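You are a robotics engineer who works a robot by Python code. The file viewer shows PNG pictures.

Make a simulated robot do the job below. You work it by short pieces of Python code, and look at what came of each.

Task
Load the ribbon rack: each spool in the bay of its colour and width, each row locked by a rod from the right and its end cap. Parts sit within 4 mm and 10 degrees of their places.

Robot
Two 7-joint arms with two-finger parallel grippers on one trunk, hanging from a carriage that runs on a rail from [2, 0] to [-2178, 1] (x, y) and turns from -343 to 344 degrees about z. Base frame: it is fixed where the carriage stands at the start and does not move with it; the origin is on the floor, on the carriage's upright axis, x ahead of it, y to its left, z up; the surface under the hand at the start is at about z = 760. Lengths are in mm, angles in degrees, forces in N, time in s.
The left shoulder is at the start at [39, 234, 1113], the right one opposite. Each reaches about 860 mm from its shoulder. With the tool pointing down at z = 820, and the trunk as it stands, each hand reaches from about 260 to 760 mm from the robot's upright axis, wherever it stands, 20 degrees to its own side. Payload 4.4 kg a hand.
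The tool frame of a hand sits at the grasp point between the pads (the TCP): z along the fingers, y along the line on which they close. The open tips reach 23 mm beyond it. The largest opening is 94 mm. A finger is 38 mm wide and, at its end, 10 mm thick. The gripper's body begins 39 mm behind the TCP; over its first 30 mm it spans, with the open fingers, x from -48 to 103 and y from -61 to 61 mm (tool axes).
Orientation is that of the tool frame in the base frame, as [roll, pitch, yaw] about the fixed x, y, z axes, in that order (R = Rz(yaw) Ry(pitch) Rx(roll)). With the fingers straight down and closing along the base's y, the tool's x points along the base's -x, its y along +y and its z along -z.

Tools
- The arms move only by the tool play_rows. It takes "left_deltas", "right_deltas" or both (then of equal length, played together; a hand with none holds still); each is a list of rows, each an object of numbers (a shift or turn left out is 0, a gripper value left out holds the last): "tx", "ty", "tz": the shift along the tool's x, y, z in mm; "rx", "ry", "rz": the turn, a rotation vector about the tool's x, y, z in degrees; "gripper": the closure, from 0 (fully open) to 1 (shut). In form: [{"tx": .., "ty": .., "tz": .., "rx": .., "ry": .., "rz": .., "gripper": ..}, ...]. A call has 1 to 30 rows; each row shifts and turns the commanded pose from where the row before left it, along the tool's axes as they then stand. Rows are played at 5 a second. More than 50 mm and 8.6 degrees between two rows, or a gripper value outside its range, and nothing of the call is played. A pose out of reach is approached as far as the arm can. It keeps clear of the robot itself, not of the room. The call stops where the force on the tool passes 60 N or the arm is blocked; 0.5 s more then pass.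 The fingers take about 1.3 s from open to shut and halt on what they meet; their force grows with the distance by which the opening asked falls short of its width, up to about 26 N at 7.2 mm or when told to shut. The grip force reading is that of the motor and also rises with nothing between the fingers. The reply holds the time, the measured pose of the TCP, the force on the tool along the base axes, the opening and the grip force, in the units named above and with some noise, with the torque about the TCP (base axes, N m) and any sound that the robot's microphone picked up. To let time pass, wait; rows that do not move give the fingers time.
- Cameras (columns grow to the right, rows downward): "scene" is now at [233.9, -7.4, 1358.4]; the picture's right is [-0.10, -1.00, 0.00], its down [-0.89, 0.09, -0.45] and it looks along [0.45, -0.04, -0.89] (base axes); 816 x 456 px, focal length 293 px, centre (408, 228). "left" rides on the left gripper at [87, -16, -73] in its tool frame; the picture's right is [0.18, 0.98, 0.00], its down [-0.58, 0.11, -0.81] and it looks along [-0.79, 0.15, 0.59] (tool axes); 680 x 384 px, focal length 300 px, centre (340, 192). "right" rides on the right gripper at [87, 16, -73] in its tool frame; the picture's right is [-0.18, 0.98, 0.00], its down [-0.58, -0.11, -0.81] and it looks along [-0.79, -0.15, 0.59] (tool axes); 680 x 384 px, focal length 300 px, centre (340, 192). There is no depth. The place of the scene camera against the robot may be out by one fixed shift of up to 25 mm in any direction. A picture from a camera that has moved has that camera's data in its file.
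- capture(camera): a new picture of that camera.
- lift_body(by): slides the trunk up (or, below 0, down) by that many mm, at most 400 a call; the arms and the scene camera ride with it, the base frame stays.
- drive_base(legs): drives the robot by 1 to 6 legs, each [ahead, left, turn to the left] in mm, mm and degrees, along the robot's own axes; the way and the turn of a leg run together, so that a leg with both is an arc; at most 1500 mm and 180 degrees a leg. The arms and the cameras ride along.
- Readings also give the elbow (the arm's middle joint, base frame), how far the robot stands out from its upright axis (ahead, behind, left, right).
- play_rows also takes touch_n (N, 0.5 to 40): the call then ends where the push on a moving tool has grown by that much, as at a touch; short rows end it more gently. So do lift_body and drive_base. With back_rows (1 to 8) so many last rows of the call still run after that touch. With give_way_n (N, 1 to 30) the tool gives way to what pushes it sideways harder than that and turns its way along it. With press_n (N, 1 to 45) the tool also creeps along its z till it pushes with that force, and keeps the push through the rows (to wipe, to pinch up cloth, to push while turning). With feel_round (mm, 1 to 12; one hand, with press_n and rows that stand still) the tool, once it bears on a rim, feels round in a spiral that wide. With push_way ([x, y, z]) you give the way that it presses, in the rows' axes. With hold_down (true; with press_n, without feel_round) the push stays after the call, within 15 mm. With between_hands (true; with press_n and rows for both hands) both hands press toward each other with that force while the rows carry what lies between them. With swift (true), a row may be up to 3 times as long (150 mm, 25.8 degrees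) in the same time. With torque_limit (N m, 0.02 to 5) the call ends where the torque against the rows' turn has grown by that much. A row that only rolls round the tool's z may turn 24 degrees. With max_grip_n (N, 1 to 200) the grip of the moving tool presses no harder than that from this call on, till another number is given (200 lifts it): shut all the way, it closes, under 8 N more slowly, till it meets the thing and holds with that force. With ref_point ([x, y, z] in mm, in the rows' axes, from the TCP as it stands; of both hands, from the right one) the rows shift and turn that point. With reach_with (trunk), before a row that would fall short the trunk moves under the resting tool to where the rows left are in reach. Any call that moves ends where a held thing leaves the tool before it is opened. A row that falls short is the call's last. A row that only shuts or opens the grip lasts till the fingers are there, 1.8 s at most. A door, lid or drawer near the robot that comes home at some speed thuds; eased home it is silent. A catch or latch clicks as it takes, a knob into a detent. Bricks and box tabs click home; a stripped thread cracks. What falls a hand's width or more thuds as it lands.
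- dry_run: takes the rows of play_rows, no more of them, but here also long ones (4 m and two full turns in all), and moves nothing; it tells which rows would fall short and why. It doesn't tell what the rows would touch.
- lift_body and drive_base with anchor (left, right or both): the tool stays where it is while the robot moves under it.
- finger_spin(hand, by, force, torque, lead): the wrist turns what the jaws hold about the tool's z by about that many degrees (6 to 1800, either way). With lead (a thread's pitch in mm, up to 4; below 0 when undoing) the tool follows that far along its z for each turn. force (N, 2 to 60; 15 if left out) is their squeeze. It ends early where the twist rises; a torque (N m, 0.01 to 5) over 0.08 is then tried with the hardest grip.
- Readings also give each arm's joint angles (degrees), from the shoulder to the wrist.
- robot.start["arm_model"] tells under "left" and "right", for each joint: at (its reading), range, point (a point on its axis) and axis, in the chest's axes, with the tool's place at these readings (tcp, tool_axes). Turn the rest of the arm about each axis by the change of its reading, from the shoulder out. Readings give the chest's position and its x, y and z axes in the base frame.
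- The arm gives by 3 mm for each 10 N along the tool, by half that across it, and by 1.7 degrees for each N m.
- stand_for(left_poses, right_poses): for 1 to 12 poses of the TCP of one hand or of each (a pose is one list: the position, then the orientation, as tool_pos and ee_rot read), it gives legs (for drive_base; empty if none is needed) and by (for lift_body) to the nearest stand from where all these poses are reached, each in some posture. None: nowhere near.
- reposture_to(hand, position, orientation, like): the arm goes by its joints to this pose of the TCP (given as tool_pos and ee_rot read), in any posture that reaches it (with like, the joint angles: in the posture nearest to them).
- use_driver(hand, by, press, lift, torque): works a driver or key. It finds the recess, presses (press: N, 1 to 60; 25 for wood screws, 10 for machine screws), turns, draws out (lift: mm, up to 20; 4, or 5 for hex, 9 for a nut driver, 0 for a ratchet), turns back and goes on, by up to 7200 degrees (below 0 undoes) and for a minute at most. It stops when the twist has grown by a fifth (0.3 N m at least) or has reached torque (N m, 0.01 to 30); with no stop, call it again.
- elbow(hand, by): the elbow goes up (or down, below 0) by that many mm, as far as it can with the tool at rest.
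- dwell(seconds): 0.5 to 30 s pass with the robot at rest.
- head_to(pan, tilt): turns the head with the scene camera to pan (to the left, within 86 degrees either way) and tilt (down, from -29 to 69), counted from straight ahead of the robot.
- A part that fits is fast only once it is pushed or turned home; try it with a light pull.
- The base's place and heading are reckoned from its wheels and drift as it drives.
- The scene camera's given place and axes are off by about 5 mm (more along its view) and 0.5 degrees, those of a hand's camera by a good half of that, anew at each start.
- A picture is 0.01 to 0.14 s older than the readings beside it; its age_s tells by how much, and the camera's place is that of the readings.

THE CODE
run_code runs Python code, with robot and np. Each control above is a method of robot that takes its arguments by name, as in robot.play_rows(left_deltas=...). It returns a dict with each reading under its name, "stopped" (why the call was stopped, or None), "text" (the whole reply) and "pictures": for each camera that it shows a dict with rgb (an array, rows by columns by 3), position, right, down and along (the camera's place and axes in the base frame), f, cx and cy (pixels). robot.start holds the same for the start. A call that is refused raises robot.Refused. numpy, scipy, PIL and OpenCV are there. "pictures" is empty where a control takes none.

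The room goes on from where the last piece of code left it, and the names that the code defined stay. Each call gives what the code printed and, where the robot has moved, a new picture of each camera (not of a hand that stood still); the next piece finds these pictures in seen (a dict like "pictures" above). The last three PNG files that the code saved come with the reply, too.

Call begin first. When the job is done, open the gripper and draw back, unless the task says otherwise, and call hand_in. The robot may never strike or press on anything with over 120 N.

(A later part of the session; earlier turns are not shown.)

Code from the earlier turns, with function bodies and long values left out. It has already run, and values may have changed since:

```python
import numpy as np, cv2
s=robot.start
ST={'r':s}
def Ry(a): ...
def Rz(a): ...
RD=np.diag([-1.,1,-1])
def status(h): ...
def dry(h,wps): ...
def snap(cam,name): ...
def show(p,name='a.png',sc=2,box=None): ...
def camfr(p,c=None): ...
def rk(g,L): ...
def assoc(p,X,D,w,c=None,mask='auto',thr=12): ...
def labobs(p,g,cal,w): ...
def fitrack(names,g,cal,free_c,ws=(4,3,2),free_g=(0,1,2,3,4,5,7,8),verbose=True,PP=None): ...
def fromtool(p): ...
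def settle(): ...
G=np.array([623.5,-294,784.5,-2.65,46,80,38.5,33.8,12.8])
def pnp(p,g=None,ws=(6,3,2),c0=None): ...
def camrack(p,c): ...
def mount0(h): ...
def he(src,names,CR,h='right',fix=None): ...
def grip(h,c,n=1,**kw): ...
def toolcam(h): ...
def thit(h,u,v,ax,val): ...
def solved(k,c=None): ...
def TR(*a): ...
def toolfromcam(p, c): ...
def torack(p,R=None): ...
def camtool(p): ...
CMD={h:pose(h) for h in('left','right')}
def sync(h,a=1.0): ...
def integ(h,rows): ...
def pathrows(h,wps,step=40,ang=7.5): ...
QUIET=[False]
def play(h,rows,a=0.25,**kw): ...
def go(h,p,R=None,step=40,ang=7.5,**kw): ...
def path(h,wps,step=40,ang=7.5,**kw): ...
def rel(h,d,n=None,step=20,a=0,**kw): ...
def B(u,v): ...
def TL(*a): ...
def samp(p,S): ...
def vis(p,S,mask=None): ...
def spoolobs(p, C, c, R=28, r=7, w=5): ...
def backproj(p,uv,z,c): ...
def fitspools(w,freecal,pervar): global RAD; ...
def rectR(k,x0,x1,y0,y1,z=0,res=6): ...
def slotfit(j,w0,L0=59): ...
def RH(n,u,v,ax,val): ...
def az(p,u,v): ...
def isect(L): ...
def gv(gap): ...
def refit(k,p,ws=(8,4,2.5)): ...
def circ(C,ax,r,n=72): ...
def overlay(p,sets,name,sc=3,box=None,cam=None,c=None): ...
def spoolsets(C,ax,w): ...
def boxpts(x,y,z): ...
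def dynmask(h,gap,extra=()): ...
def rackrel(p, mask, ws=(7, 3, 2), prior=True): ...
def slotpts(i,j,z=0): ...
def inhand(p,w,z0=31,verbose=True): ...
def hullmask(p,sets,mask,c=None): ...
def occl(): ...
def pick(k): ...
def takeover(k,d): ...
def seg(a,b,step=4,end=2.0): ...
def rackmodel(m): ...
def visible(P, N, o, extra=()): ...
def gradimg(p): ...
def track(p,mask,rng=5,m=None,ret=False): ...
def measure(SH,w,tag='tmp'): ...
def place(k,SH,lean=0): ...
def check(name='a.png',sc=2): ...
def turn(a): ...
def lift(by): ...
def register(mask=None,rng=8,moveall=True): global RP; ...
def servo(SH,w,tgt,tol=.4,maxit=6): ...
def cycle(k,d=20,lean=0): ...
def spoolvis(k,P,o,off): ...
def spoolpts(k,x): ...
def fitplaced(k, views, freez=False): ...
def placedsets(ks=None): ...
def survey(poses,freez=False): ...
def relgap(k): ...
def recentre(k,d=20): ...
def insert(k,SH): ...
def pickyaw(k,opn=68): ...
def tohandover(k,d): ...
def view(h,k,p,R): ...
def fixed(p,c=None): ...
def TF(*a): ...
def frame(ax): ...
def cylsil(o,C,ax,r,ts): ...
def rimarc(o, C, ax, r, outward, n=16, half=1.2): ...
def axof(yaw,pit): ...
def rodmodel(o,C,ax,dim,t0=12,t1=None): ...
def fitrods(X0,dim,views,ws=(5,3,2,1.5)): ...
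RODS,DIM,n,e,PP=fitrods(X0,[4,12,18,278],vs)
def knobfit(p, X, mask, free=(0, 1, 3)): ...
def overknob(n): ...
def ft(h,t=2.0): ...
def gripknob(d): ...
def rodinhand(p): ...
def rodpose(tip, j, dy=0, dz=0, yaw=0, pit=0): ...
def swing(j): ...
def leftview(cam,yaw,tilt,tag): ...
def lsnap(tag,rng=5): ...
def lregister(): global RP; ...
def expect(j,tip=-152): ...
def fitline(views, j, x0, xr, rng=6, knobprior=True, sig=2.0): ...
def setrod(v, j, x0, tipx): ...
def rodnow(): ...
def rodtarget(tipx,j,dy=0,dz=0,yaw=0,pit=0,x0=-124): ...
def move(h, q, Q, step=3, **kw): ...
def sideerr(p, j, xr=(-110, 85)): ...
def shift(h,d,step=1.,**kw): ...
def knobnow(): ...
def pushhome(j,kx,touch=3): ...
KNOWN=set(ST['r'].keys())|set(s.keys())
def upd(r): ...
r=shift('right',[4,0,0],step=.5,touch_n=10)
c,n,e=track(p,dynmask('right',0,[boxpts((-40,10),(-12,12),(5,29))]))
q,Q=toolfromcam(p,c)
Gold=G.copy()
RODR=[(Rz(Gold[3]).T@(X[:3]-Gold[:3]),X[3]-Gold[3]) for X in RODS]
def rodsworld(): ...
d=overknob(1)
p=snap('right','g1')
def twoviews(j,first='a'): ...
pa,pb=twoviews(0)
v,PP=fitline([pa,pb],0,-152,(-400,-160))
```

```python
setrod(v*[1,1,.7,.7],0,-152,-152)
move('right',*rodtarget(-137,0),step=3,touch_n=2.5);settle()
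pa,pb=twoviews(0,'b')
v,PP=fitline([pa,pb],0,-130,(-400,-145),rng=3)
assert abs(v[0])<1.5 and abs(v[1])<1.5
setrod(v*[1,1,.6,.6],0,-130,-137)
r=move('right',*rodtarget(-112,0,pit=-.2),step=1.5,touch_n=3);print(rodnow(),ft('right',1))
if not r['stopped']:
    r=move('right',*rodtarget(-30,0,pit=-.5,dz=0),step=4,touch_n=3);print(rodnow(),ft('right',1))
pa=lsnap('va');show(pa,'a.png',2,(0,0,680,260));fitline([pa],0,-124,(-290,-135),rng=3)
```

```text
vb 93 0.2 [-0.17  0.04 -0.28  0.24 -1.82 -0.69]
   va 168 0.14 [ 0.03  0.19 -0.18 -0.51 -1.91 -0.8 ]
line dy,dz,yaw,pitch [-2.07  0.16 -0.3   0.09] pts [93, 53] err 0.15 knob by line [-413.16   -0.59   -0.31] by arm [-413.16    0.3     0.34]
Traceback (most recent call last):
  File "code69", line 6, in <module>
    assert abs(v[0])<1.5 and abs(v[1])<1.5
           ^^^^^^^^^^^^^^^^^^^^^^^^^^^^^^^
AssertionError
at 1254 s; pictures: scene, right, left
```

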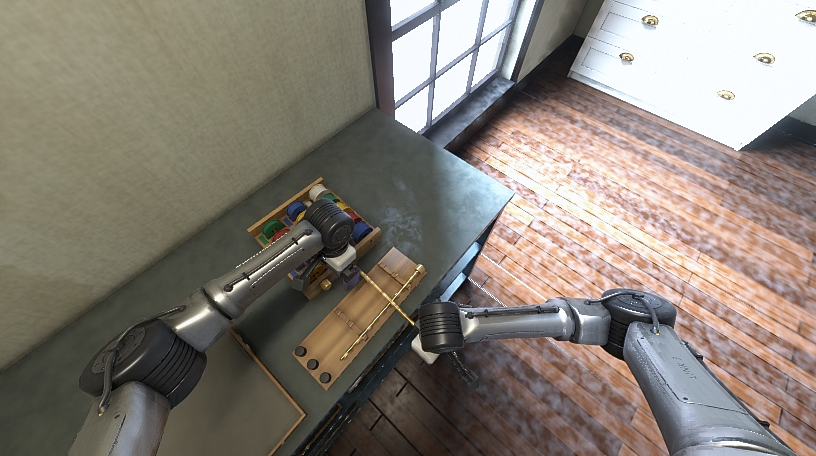

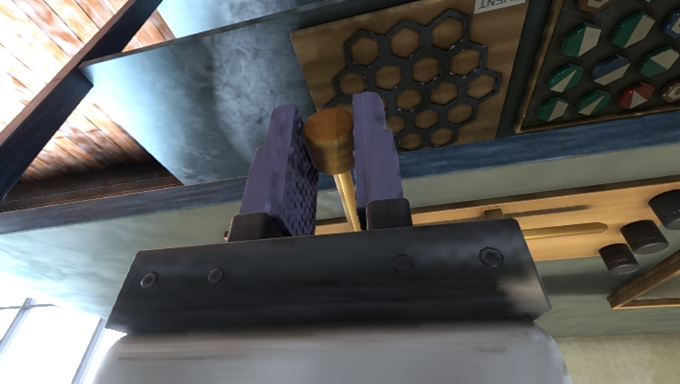

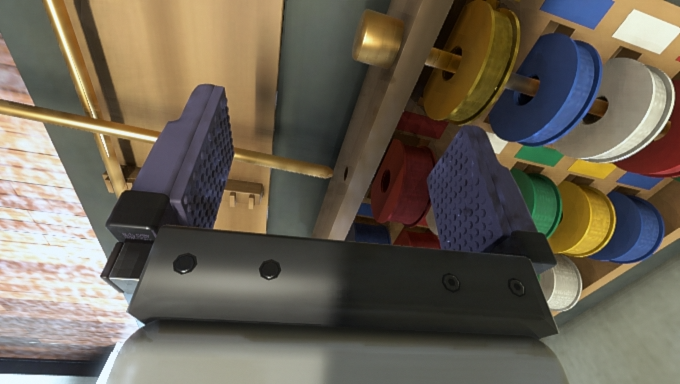

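```python
def align(j,v,tipx=-137,maxit=5):
    first='a'
    for it in range(maxit):
        setrod(v*[1,1,.7,.7],j,-130,tipx)
        move('right',*rodtarget(tipx,j),step=1,touch_n=2.5);settle()
        pa,pb=twoviews(j,first);first='b' if first=='a' else 'a'
        v,PP=fitline([pa,pb],j,-130,(-400,tipx-8),rng=3)
        if abs(v[0])<.9 and abs(v[1])<.9: break
    setrod(v*[1,1,.5,.5],j,-130,tipx);return v
v=align(0,v)
assert abs(v[0])<1.2 and abs(v[1])<1.2
r=move('right',*rodtarget(-112,0,pit=-.2),step=1.5,touch_n=3);print(rodnow(),ft('right',1))
if not r['stopped']:
    r=move('right',*rodtarget(-30,0,pit=-.5,dz=0),step=4,touch_n=3);print(rodnow(),ft('right',1))
pa=leftview([-170,110,165],-85,12,'va');show(pa,'a.png',2,(0,0,680,260));fitline([pa],0,-124,(-290,-135),rng=3)
```

```text
va 168 0.15 [ 0.04  0.2  -0.19 -0.6  -1.83 -0.75]
   vb 96 0.17 [-0.21  0.07 -0.16  1.06 -1.37  0.21]
line dy,dz,yaw,pitch [2.17 0.38 0.28 0.05] pts [93, 52] err 0.10 knob by line [-413.17    0.78    0.15] by arm [-413.17    1.33    0.51]
   vb 95 0.18 [-0.25  0.12 -0.17  0.97 -1.49  0.2 ]
   va 166 0.16 [-0.02  0.15 -0.21 -0.77 -1.09 -0.64]
line dy,dz,yaw,pitch [ 0.69 -0.43  0.27 -0.13] pts [92, 52] err 0.11 knob by line [-413.17   -0.65    0.21] by arm [-413.17    0.14    0.29]
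(array([-112.  ,    0.  ,   13.66]), array([ 1.,  0., -0.])) (array([ 0. ,  0.4, -0.4]), array([-0.04,  0.04, -0.13]))
(array([-30.  ,  -0.  ,  12.88]), array([ 1.  ,  0.  , -0.01])) (array([-0.7, -1. , -0.6]), array([-0.01,  0.03, -0.08]))
   va 167 0.15 [-0.04  0.15 -0.2  -0.72 -1.27 -0.69]
line dy,dz,yaw,pitch [ 1.12  1.09 -0.05 -0.9 ] pts [81] err 0.10 knob by line [-306.14    1.29    3.93] by arm [-306.16    0.12    1.99]
at 1277 s; pictures: scene, right, a.png
```

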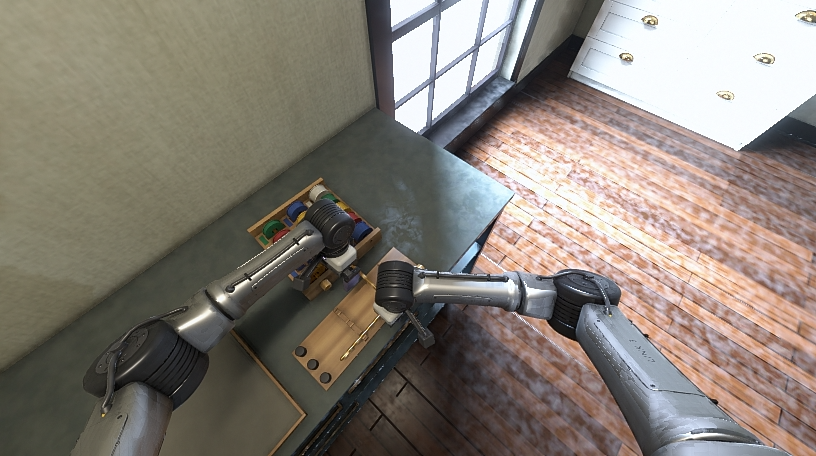

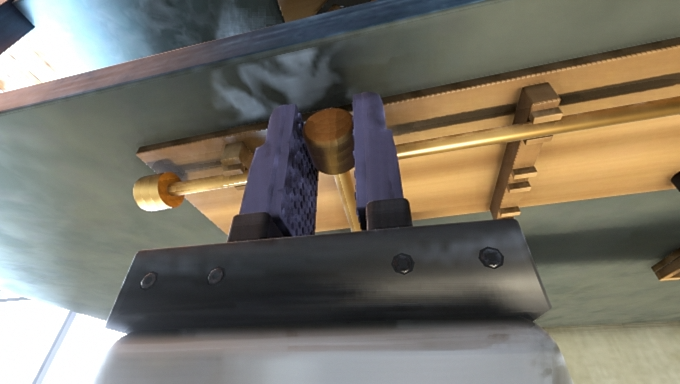

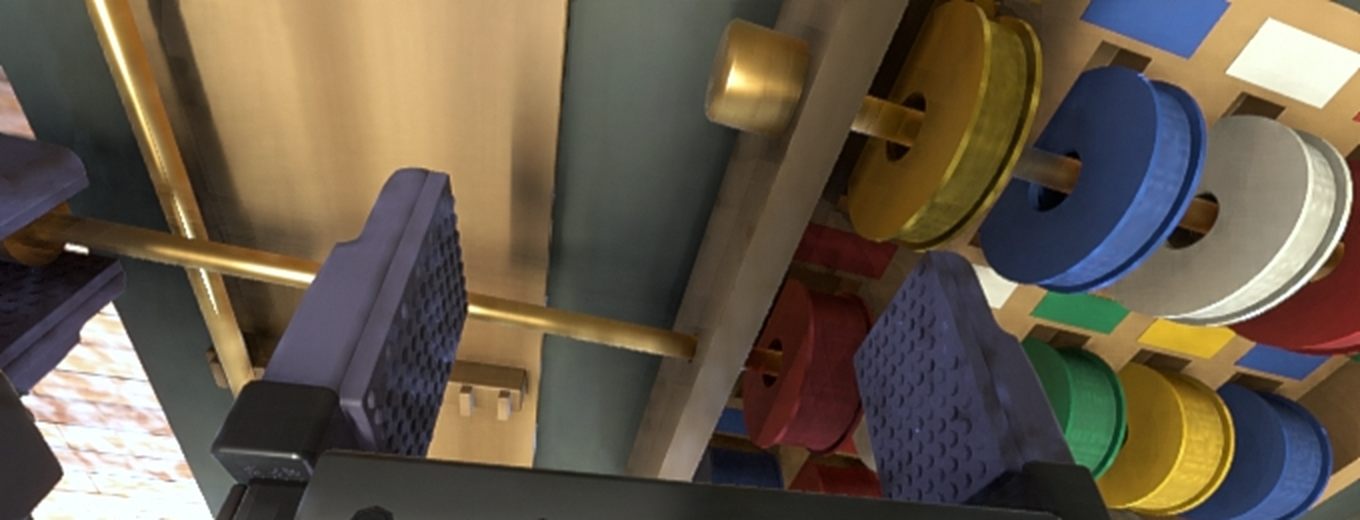

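```python
pa=leftview([-10,125,165],-85,2,'va');status('left')
r=move('right',*rodtarget(35,0,pit=-.5,dy=-.4),step=4,touch_n=3);print(rodnow(),ft('right',1))
if not r['stopped']:
    r=move('right',*rodtarget(111,0,pit=.2,dz=-.3,dy=-.4),step=3,touch_n=3);print(rodnow(),ft('right',1))
pa=lsnap('va');print(sideerr(pa,0));knobnow()
C=rk(G,[-165,0,13.7]);overlay(pa,[cylsil(camfr(pa,pa['c'])[0],C,axof(G[3],0),4,np.arange(40,277,3.))[0]],'a.png',3,(100,0,560,260),c=pa['c'])
```

```text
va 180 0.13 [-0.06  0.21 -0.16 -0.97 -1.98 -1.33]
left pos [639.2, -249.0, 874.1] rot [-179.9, -2.1, 92.5] F [0.7, -0.9, 0.4] T [0.0, -0.04, -0.02] gap 93.7 gf 0.0 
   q [65.9, 11.1, -72.4, 42.5, 64.2, -82.7, -23.9] elb [470.2, 20.0, 1101.4] t 1279.0
(array([34.99, -0.4 , 12.31]), array([ 1.  ,  0.  , -0.01])) (array([-1. ,  0.4, -0.4]), array([0.01, 0.07, 0.03]))
(array([111.  ,  -0.4 ,  14.22]), array([ 1., -0.,  0.])) (array([-0.7,  0.2, -1.9]), array([0.  , 0.13, 0.01]))
   va 180 0.13 [-0.06  0.22 -0.16 -0.98 -1.99 -1.22]
[ 0.13 -2.95]
  knob [-164.95    0.55   15.98] axis [57.3   0.06  0.42] 49 0.15
at 1290 s; pictures: scene, right, left, a.png
```

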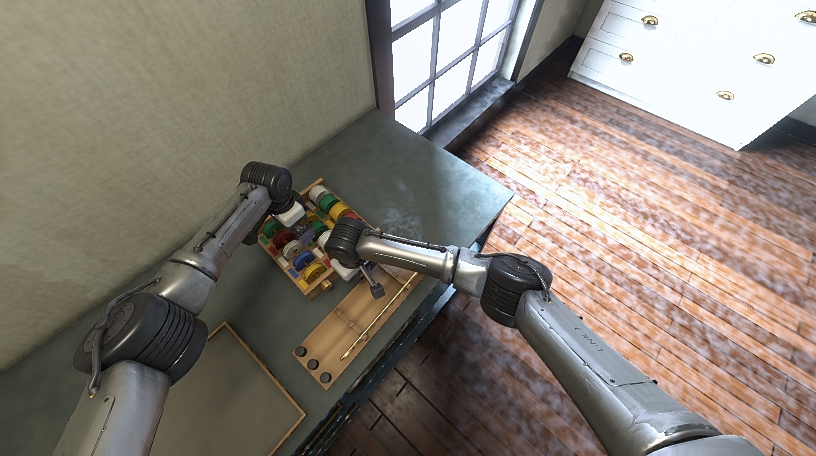

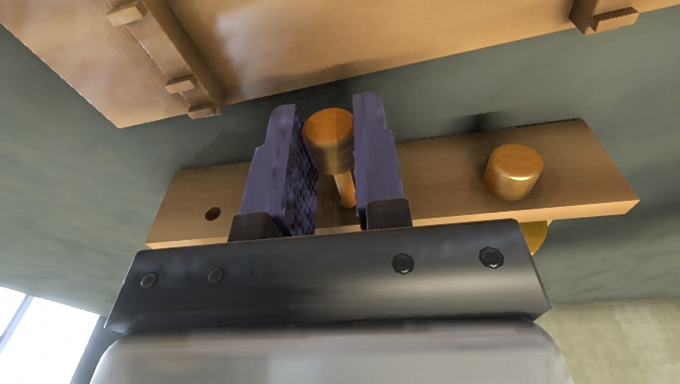

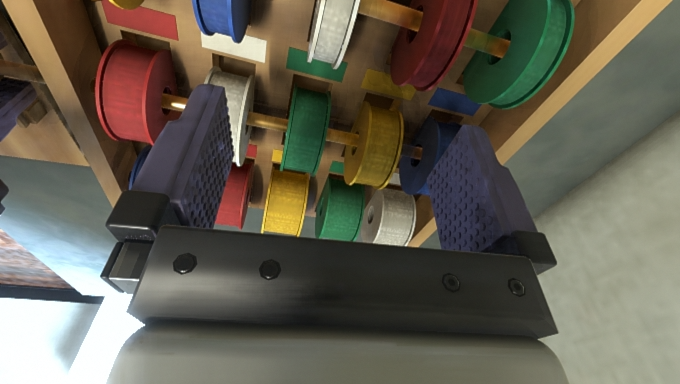

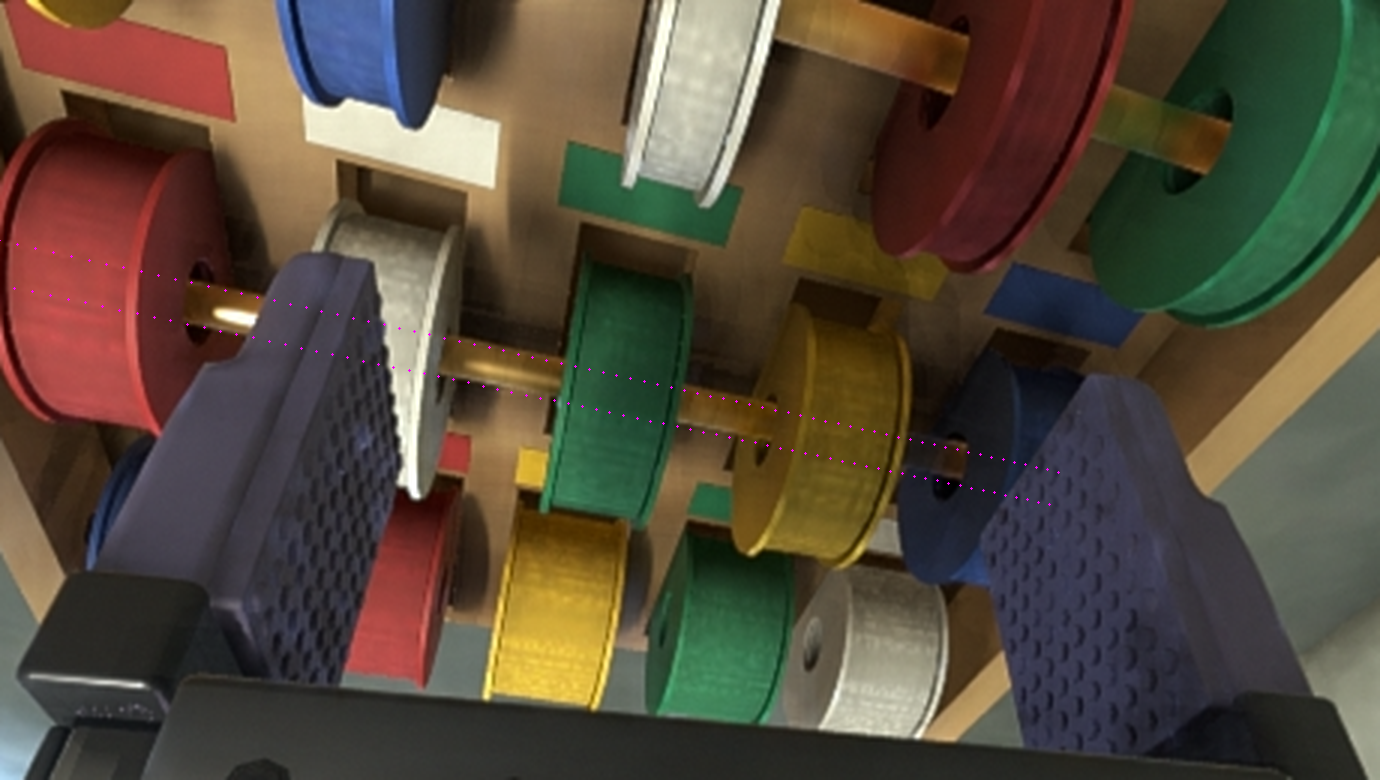

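```python
shift('right',[0,0,-.9]);settle();pa=lsnap('va');print(sideerr(pa,0),ft('right',2));knobnow()
```

```text
va 180 0.11 [-0.05  0.22 -0.17 -0.91 -1.99 -1.26]
[-1.09 -3.62] (array([-0.5,  0.7,  0. ]), array([-0.01,  0.08, -0.03]))
  knob [-165.18    0.95   14.94] axis [57.3  -0.09  0.4 ] 38 0.17
at 1294 s; pictures: scene
```

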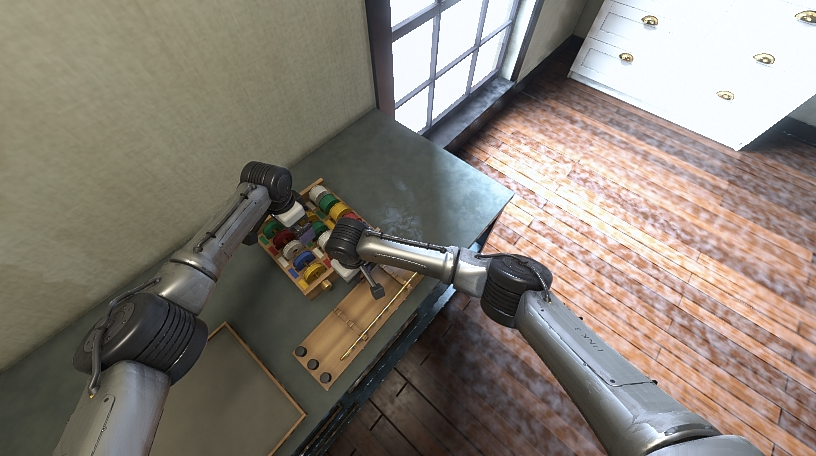

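```python
def pivot(h,P,yaw=0,pit=0,d=(0,0,0),**kw):
    p,R=CMD[h];Pw=rk(G,P);dR=Rz(G[3])@Rz(yaw)@Ry(-pit)@Rz(-G[3])
    return move(h,Pw+dR@(p-Pw)+Rz(G[3])@np.asarray(d,float),dR@R,step=1,**kw)
pivot('right',[-124,0,13.7],pit=.5,d=[0,-.5,.2]);settle();pa=lsnap('va');print(sideerr(pa,0),ft('right',2));knobnow()
```

```text
va 181 0.13 [-0.06  0.22 -0.16 -1.01 -1.97 -1.29]
[-1.1 -3.7] (array([-0.4, -0.2, -0.1]), array([-0.01,  0.04, -0.02]))
  knob [-165.35    1.65   15.1 ] axis [57.3  -0.43  0.36] 38 0.23
at 1296 s; pictures: scene
```

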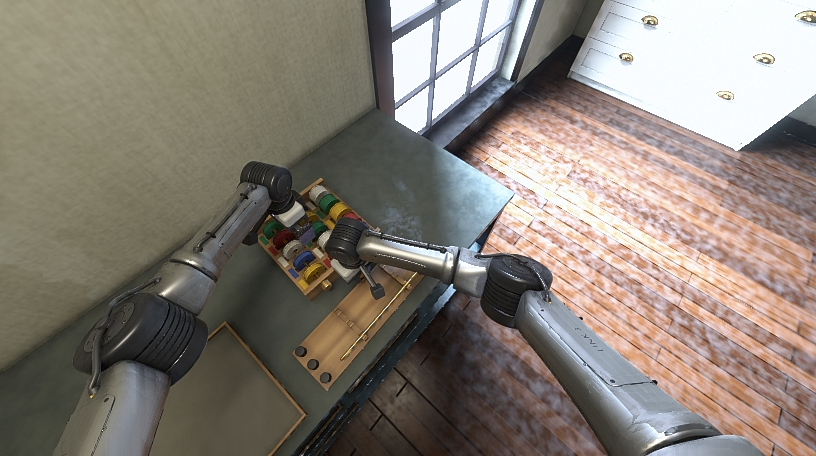

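```python
for it in range(4):
    pivot('right',[-124,0,13.7],pit=.3);settle();pa=lsnap('va');e=sideerr(pa,0);print(e,ft('right',1.5),ST['r']['right_ee_rot'],ST['r']['right_tool_pos'])
    if e[1]>-1.3: break
knobnow()
```

```text
va 180 0.12 [-0.06  0.22 -0.16 -1.   -1.98 -1.28]
[-0.75 -1.05] (array([-0.4, -0.1, -0.4]), array([-0.03,  0.03,  0.01])) [179.9, 1.0, 177.8] [448.5, -282.6, 815.8]
  knob [-165.61    1.82   15.02] axis [57.29 -0.49  1.  ] 38 0.21
at 1299 s; pictures: scene
```

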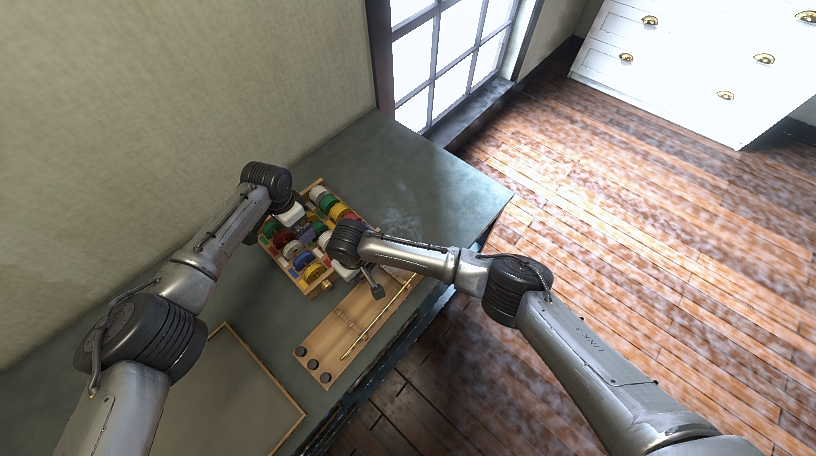

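```python
r=shift('right',[21,0,0],step=1.,touch_n=3);print(ft('right',1.5));K=knobnow();pa=lsnap('va');print(sideerr(pa,0))
```

```text
(array([-1.1, -0.9, -0.5]), array([-0.01,  0.04, -0.02]))
  knob [-143.43   -0.03   14.46] axis [57.29  0.16  1.12] 74 0.18
   va 178 0.14 [-0.05  0.21 -0.16 -0.98 -1.91 -1.25]
[-0.43 -0.84]
at 1305 s; pictures: scene, right
```

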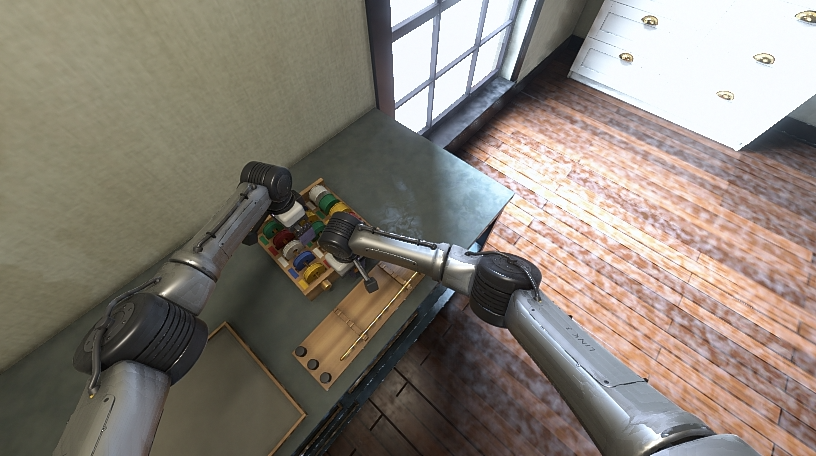

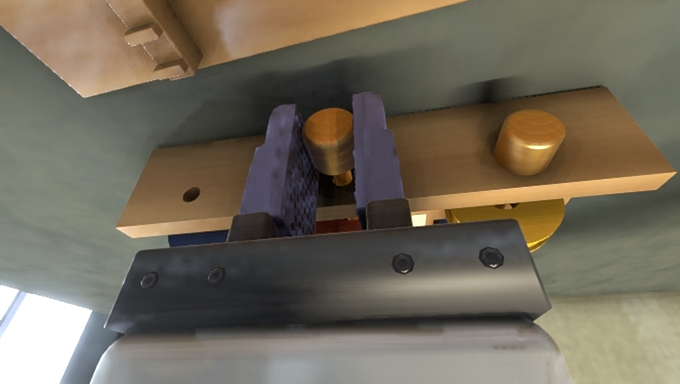

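```python
pushhome(0,K[0],touch=3.5);pa=lsnap('va')
shift('right',[-12,0,0],step=4);shift('right',[0,0,50],step=15);grip('right',0,max_grip_n=200);settle();show(snap('right','rr'),'b.png',3,(130,0,600,260))
rel('left',[0,0,50]);go('left',[520,-20,960],Rz(-70)@Ry(10)@RD)
RODS[2,:2]+=[-1.5,2.4]
d=overknob(2);status('right')
```

```text
STOPPED: stopped in row 28 (right hand): the force on the tool changed by as much as was asked; the commanded pose now lies on the row's line, as far along as the tool got
  NEW stopped in row 28 (right hand) the force on the tool changed by as much as was asked; the commanded pose now lies on the row's line, as far along as the tool got
stopped in row 28 (right hand): the force on the tool changed by as much as was asked; the commanded pose now lies on the row's line, as far along as the tool got
(array([-0.9, -0.3, -0.4]), array([-0.01,  0.04, -0.05]))
finger front [-147.71    0.7    15.09] 61 0.18431103884850497
   va 180 0.13 [-0.05  0.24 -0.16 -1.06 -2.01 -1.31]
knob [ 342.6  -384.48  784.5    91.42    0.  ] 86 0.3 in tool [ 1.67  0.64 49.73] yaw in tool 0.1128570587313659
right pos [343.9, -392.8, 832.8] rot [-179.9, 0.3, -88.6] F [-0.8, 0.3, -0.5] T [0.0, 0.03, 0.01] gap 32.0 gf 0.0 
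   q [57.6, 31.0, -83.6, 91.0, 62.2, -79.8, -64.1] elb [45.0, -512.1, 1067.9] t 1333.2
at 1333 s; pictures: scene, right, left, b.png, a.png
```

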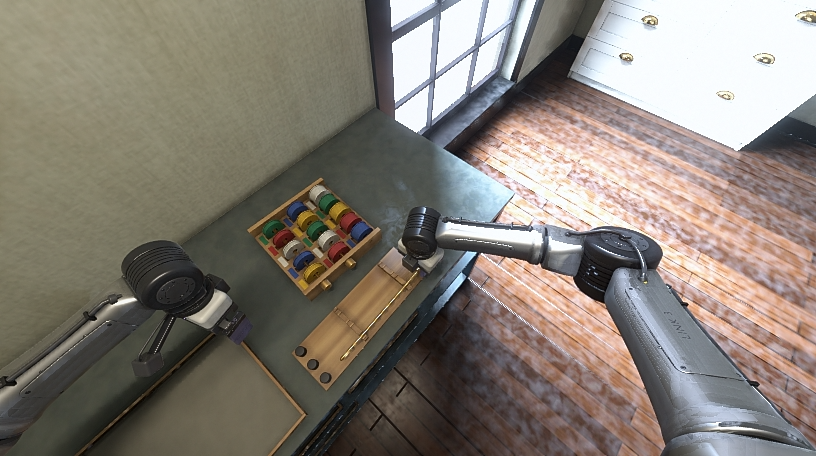

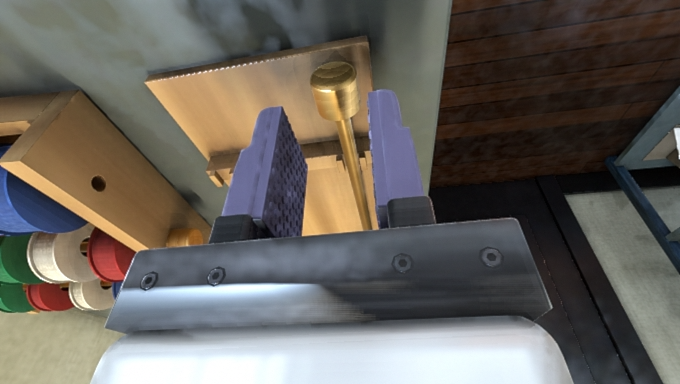

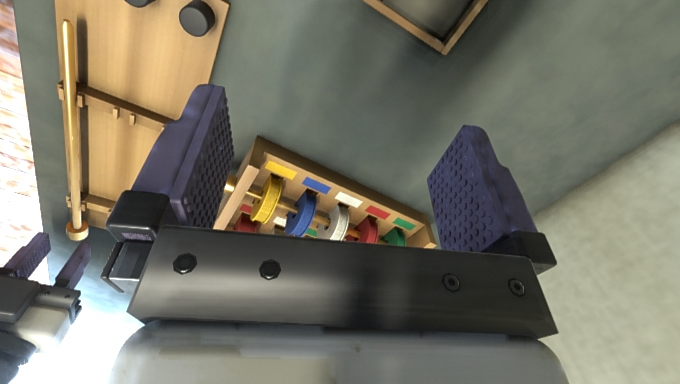

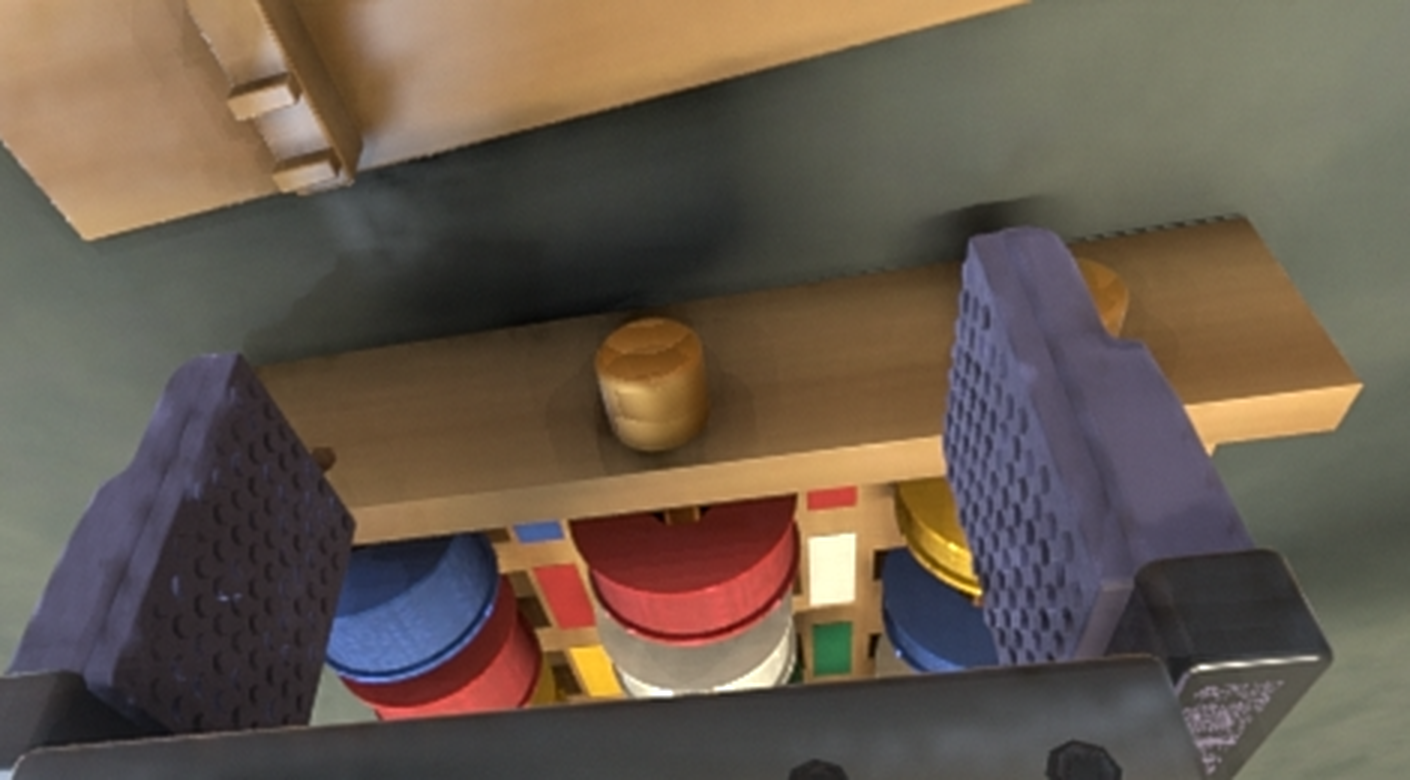

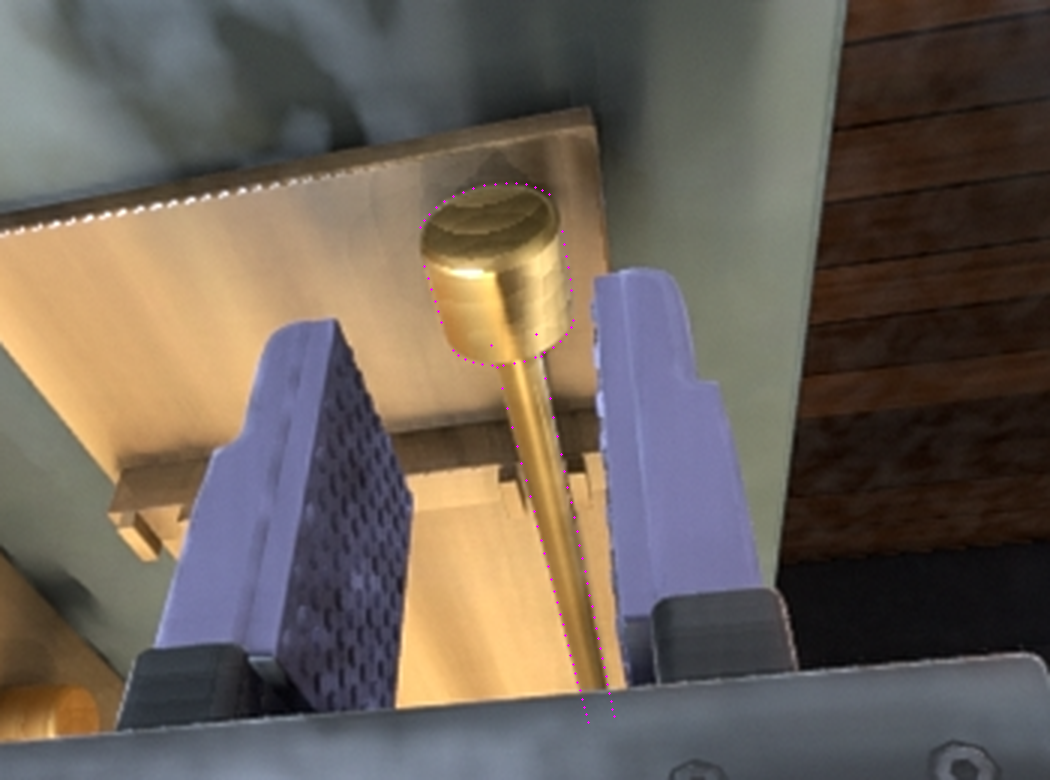

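```python
def upd(r):
    ST['r']=r
    if r.get('stopped') and not QUIET[0]: print('STOPPED:',r['stopped'][:90])
    for k in r:
        if k not in KNOWN and 'joints allow' not in k and not k.startswith('stopped'): print('  NEW',k,r[k])
    t=r['text'].lower()
    for wd in('click','thud','sound','heard','crack'):
        if wd in t: print('  TEXT:',[l for l in r['text'].split('\n') if wd in l.lower()])
    return r
F0=gripknob(d);rel('right',[0,0,14],step=2);p=snap('right','g1');print(rodinhand(p))
rel('right',[0,0,40],step=10)
swing(-1)
pa,pb=twoviews(-1)
v,PP=fitline([pa,pb],-1,-130,(-400,-160))
overlay(pa,[PP[0]],'a.png',3,(0,0,420,220),c=pa['c']);overlay(pb,[PP[1]],'b.png',4,(200,0,420,220),c=pb['c']);status('left')
```

```text
before (array([ 0.8,  0.6, -0.5]), array([-0.02,  0.  ,  0.01])) gripped (array([-0.3,  0.1,  0.6]), array([ 0.04,  0.  , -0.03])) gap 20.6
[-11.69  -0.65  18.79]
right pos [185.4, -352.9, 816.4] rot [-179.9, 0.3, 177.6] F [-0.4, -0.3, -1.3] T [0.0, 0.06, 0.03] gap 20.6 gf 26.0 
   q [36.9, 46.4, -74.2, 119.4, 47.2, -85.7, 38.2] elb [-88.7, -525.8, 1024.2] t 1353.0
   va 152 0.17 [ 0.03  0.15 -0.15 -0.53 -0.98 -0.42]
   vb 111 0.2 [-0.25  0.07 -0.26  1.29 -1.14 -0.64]
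line dy,dz,yaw,pitch [-0.67 -0.4  -0.   -0.21] pts [80, 42] err 0.13 knob by line [-427.58   -0.64    0.67] by arm [-427.58   -0.1     0.14]
left pos [464.8, -338.5, 862.0] rot [180.0, -20.4, 167.7] F [-0.2, 0.8, 0.2] T [-0.02, -0.02, -0.01] gap 93.7 gf 0.0 
   q [59.4, -3.1, -63.2, 42.6, 67.2, -94.3, 61.3] elb [412.4, -49.1, 1064.9] t 1360.4
at 1360 s; pictures: scene, right, left, a.png, b.png
```

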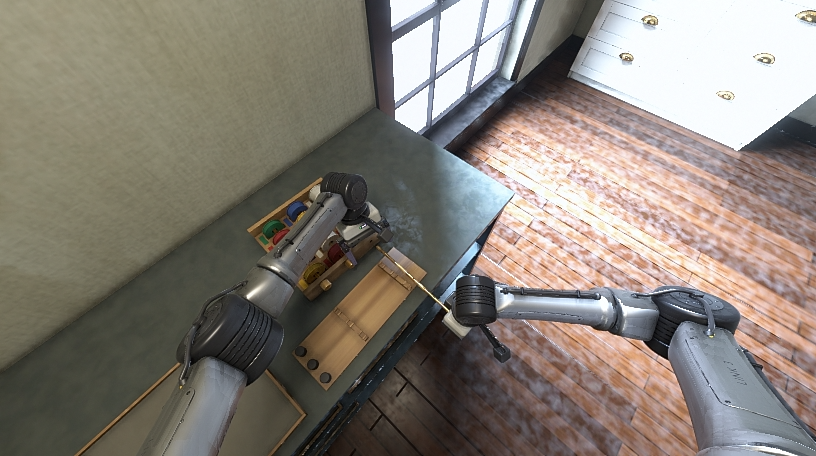

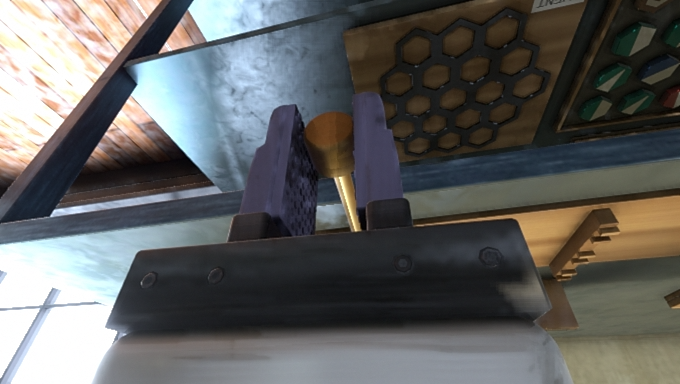

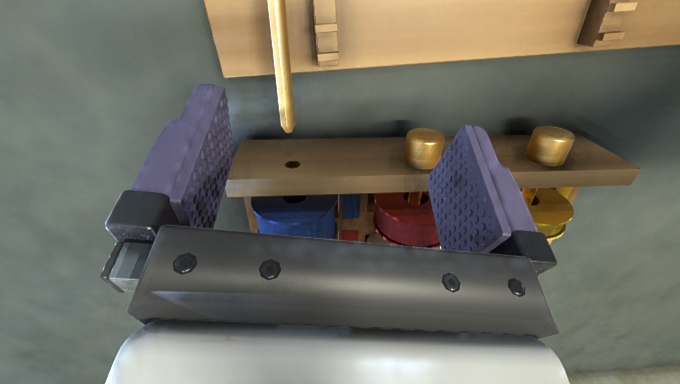

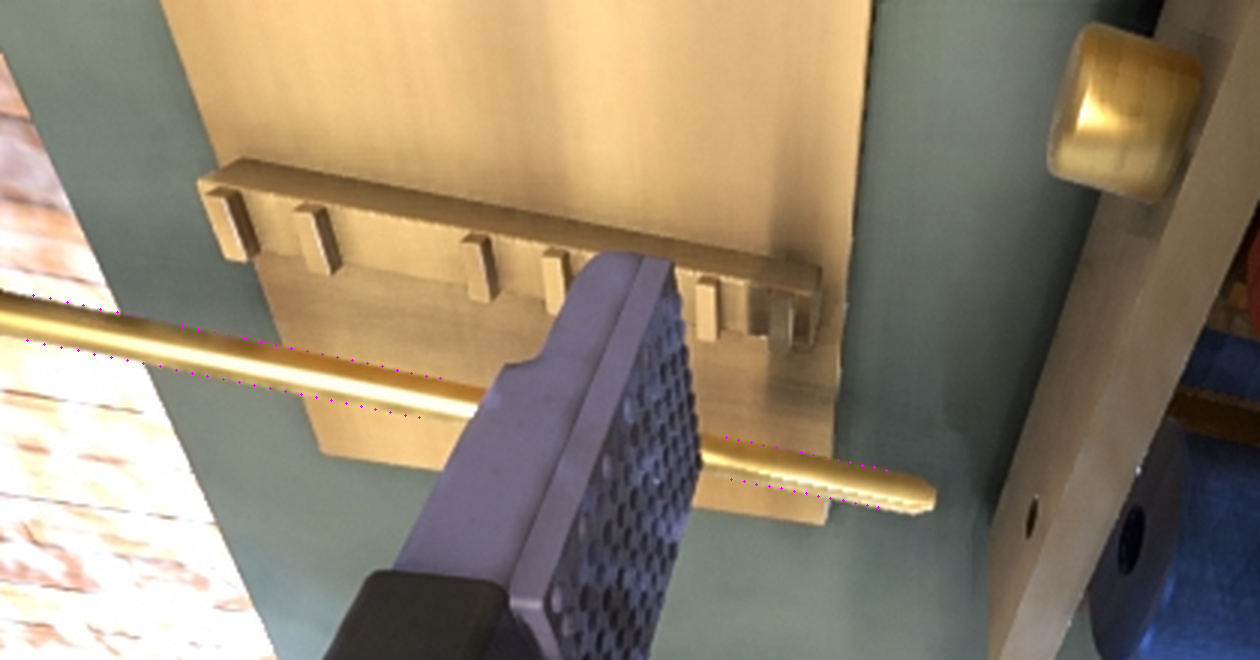

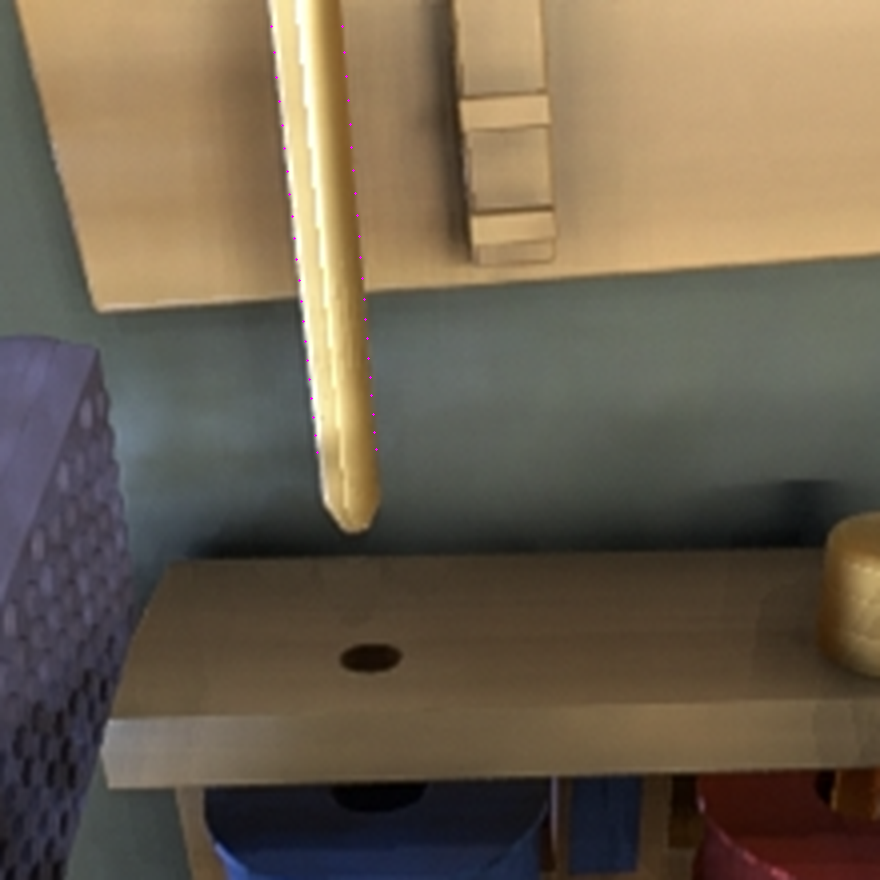

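```python
KH=np.array([-11.8,-.65,17.5])
setrod(v*[1,1,.5,.5],-1,-130,-150.2)
move('right',*rodtarget(-137,-1),step=3,touch_n=2.5);settle()
pa,pb=twoviews(-1,'b');v,PP=fitline([pa,pb],-1,-130,(-400,-145),rng=3)
if max(abs(v[0]),abs(v[1]))>1.1: v=align(-1,v)
else: setrod(v*[1,1,.5,.5],-1,-130,-137)
assert abs(v[0])<1.3 and abs(v[1])<1.3
r=move('right',*rodtarget(-112,-1),step=1.5,touch_n=3);print(rodnow(),ft('right',1))
if not r['stopped']:
    r=move('right',*rodtarget(-30,-1,dz=-.2),step=4,touch_n=3);print(rodnow(),ft('right',1))
pa=leftview([-170,30,165],-85,12,'va');show(pa,'a.png',2,(0,0,680,260));fitline([pa],-1,-124,(-290,-135),rng=3)
for c in([-10,45,165],[-25,55,160],[-40,60,150]):
    R=Rz(G[3]-85)@Ry(0)@RD;print(c,dry('left',[(rk(G,c)-R@[87,-16,-73],R)]))
```

```text
vb 114 0.21 [-0.39  0.07 -0.31  1.11 -1.69 -0.27]
   va 158 0.17 [ 0.01  0.32 -0.2  -0.7  -1.16 -1.32]
line dy,dz,yaw,pitch [ 0.62 -1.57 -0.02 -0.38] pts [92, 54] err 0.11 knob by line [-412.57    0.74    0.3 ] by arm [-412.58    0.56   -1.49]
   va 160 0.15 [ 0.05  0.25 -0.11  0.6  -1.9  -0.22]
   vb 115 0.2 [-0.24  0.11 -0.29  1.08 -3.08 -0.62]
line dy,dz,yaw,pitch [ 0.25 -2.22  0.   -0.36] pts [92, 52] err 0.12 knob by line [-412.57    0.24   -0.46] by arm [-412.58   -0.15   -1.23]
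   vb 117 0.24 [-0.4   0.14 -0.3   0.94 -3.55 -0.39]
   va 152 0.14 [ 0.08  0.27 -0.26 -0.92 -1.5  -0.81]
line dy,dz,yaw,pitch [ 0.54  0.88  0.06 -0.14] pts [93, 52] err 0.14 knob by line [-412.58    0.22    1.56] by arm [-412.58   -0.39   -0.24]
(array([-112. ,  -80. ,   13.7]), array([ 1.,  0., -0.])) (array([ 0.1,  0.4, -0.5]), array([0.  , 0.03, 0.01]))
(array([-30. , -80. ,  13.5]), array([1., 0., 0.])) (array([ 0.3,  0.2, -0.3]), array([-0.02,  0.1 ,  0.  ]))
   va 153 0.16 [ 0.08  0.32 -0.2  -0.56 -1.16 -0.13]
line dy,dz,yaw,pitch [0.13 0.78 0.06 0.06] pts [82] err 0.08 knob by line [-305.58   -0.06    0.58] by arm [-305.58   -0.77   -1.66]
[-10, 45, 165] left hand would fall short: row 1 (row 1: the arm is stretched; short by 40.0 mm and 3.0 degrees; the last pose is in reach with the trunk moved by -100.0 mm; with reach_with the robot looks for a place from which the rows are in reach)
[-25, 55, 160] left hand would fall short: row 1 (row 1: the arm is stretched; short by 6.0 mm and 1.0 degrees; the last pose is in reach with the trunk moved by -50.0 mm; with reach_with the robot looks for a place from which the rows are in reach)
[-40, 60, 150] every row is in reach
at 1389 s; pictures: scene, right, left, a.png
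```

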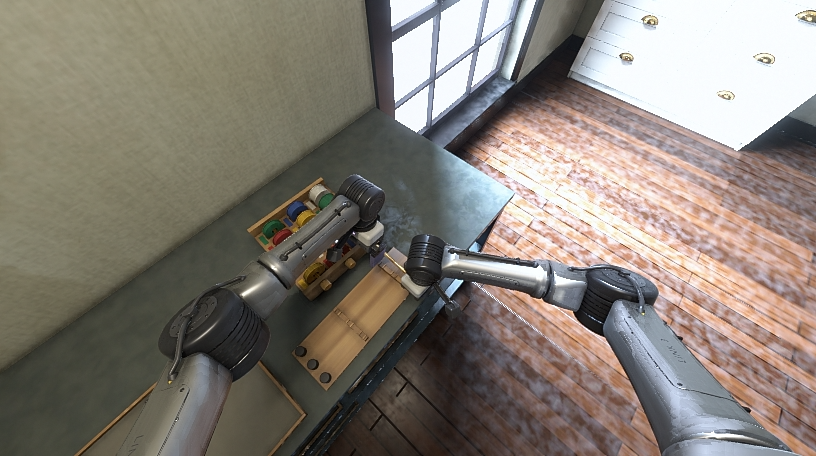

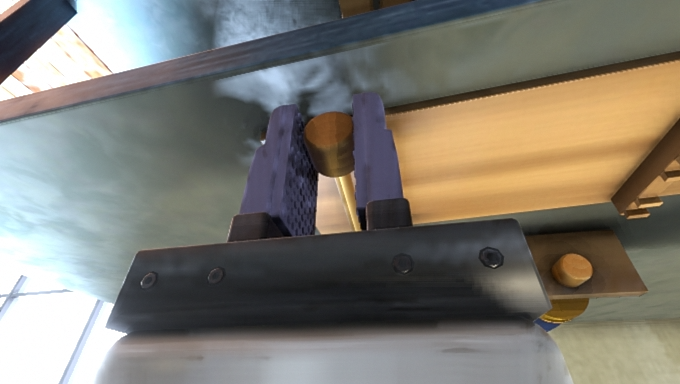

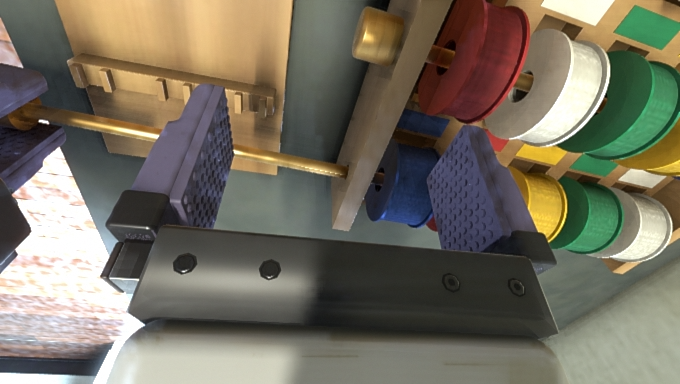

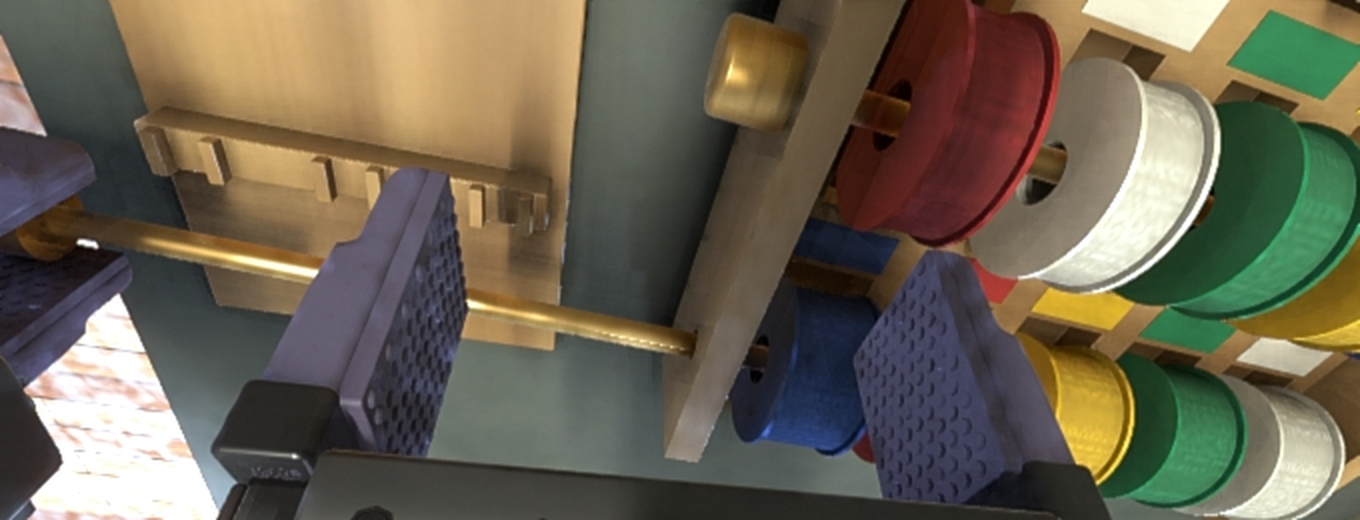

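```python
rel('left',[0,0,25])
pa=leftview([-5,88,153],-85,-3,'va');status('left')
r=move('right',*rodtarget(50,-1,dz=-.6),step=4,touch_n=3);print(rodnow(),ft('right',1))
if not r['stopped']:
    r=move('right',*rodtarget(111,-1,pit=.2,dz=-.8),step=3,touch_n=3);print(rodnow(),ft('right',1.5))
pa=lsnap('va');print(sideerr(pa,-1));knobnow()
C=rk(G,[-165,-80,13.7]);overlay(pa,[cylsil(camfr(pa,pa['c'])[0],C,axof(G[3],0),4,np.arange(40,277,3.))[0]],'a.png',4,(160,60,500,240),c=pa['c'])
```

```text
va 104 0.1 [-0.06  0.24 -0.18 -1.04 -2.76 -2.08]
left pos [643.5, -295.1, 871.9] rot [179.9, 3.1, 92.5] F [-0.2, 0.0, 0.4] T [0.03, -0.02, 0.0] gap 93.7 gf 0.0 
   q [68.3, 1.1, -69.9, 24.3, 65.2, -75.3, -32.2] elb [443.3, -37.5, 1114.0] t 1391.8
(array([ 50. , -80. ,  13.1]), array([ 1.,  0., -0.])) (array([-0.3,  0.9,  0. ]), array([ 0.04,  0.  , -0.03]))
STOPPED: stopped in row 19 (right hand): the force on the tool changed by as much as was asked; the
(array([102.74, -80.  ,  13.64]), array([ 1., -0.,  0.])) (array([0.9, 1.1, 1.9]), array([ 0.01, -0.07,  0.04]))
   va 101 0.12 [-0.07  0.25 -0.17 -1.16 -2.78 -2.11]
[-3.29  3.36]
  knob [-169.18  -79.88    8.39] axis [57.28  1.25  0.84] 36 0.25
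at 1403 s; pictures: scene, right, left, a.png
```

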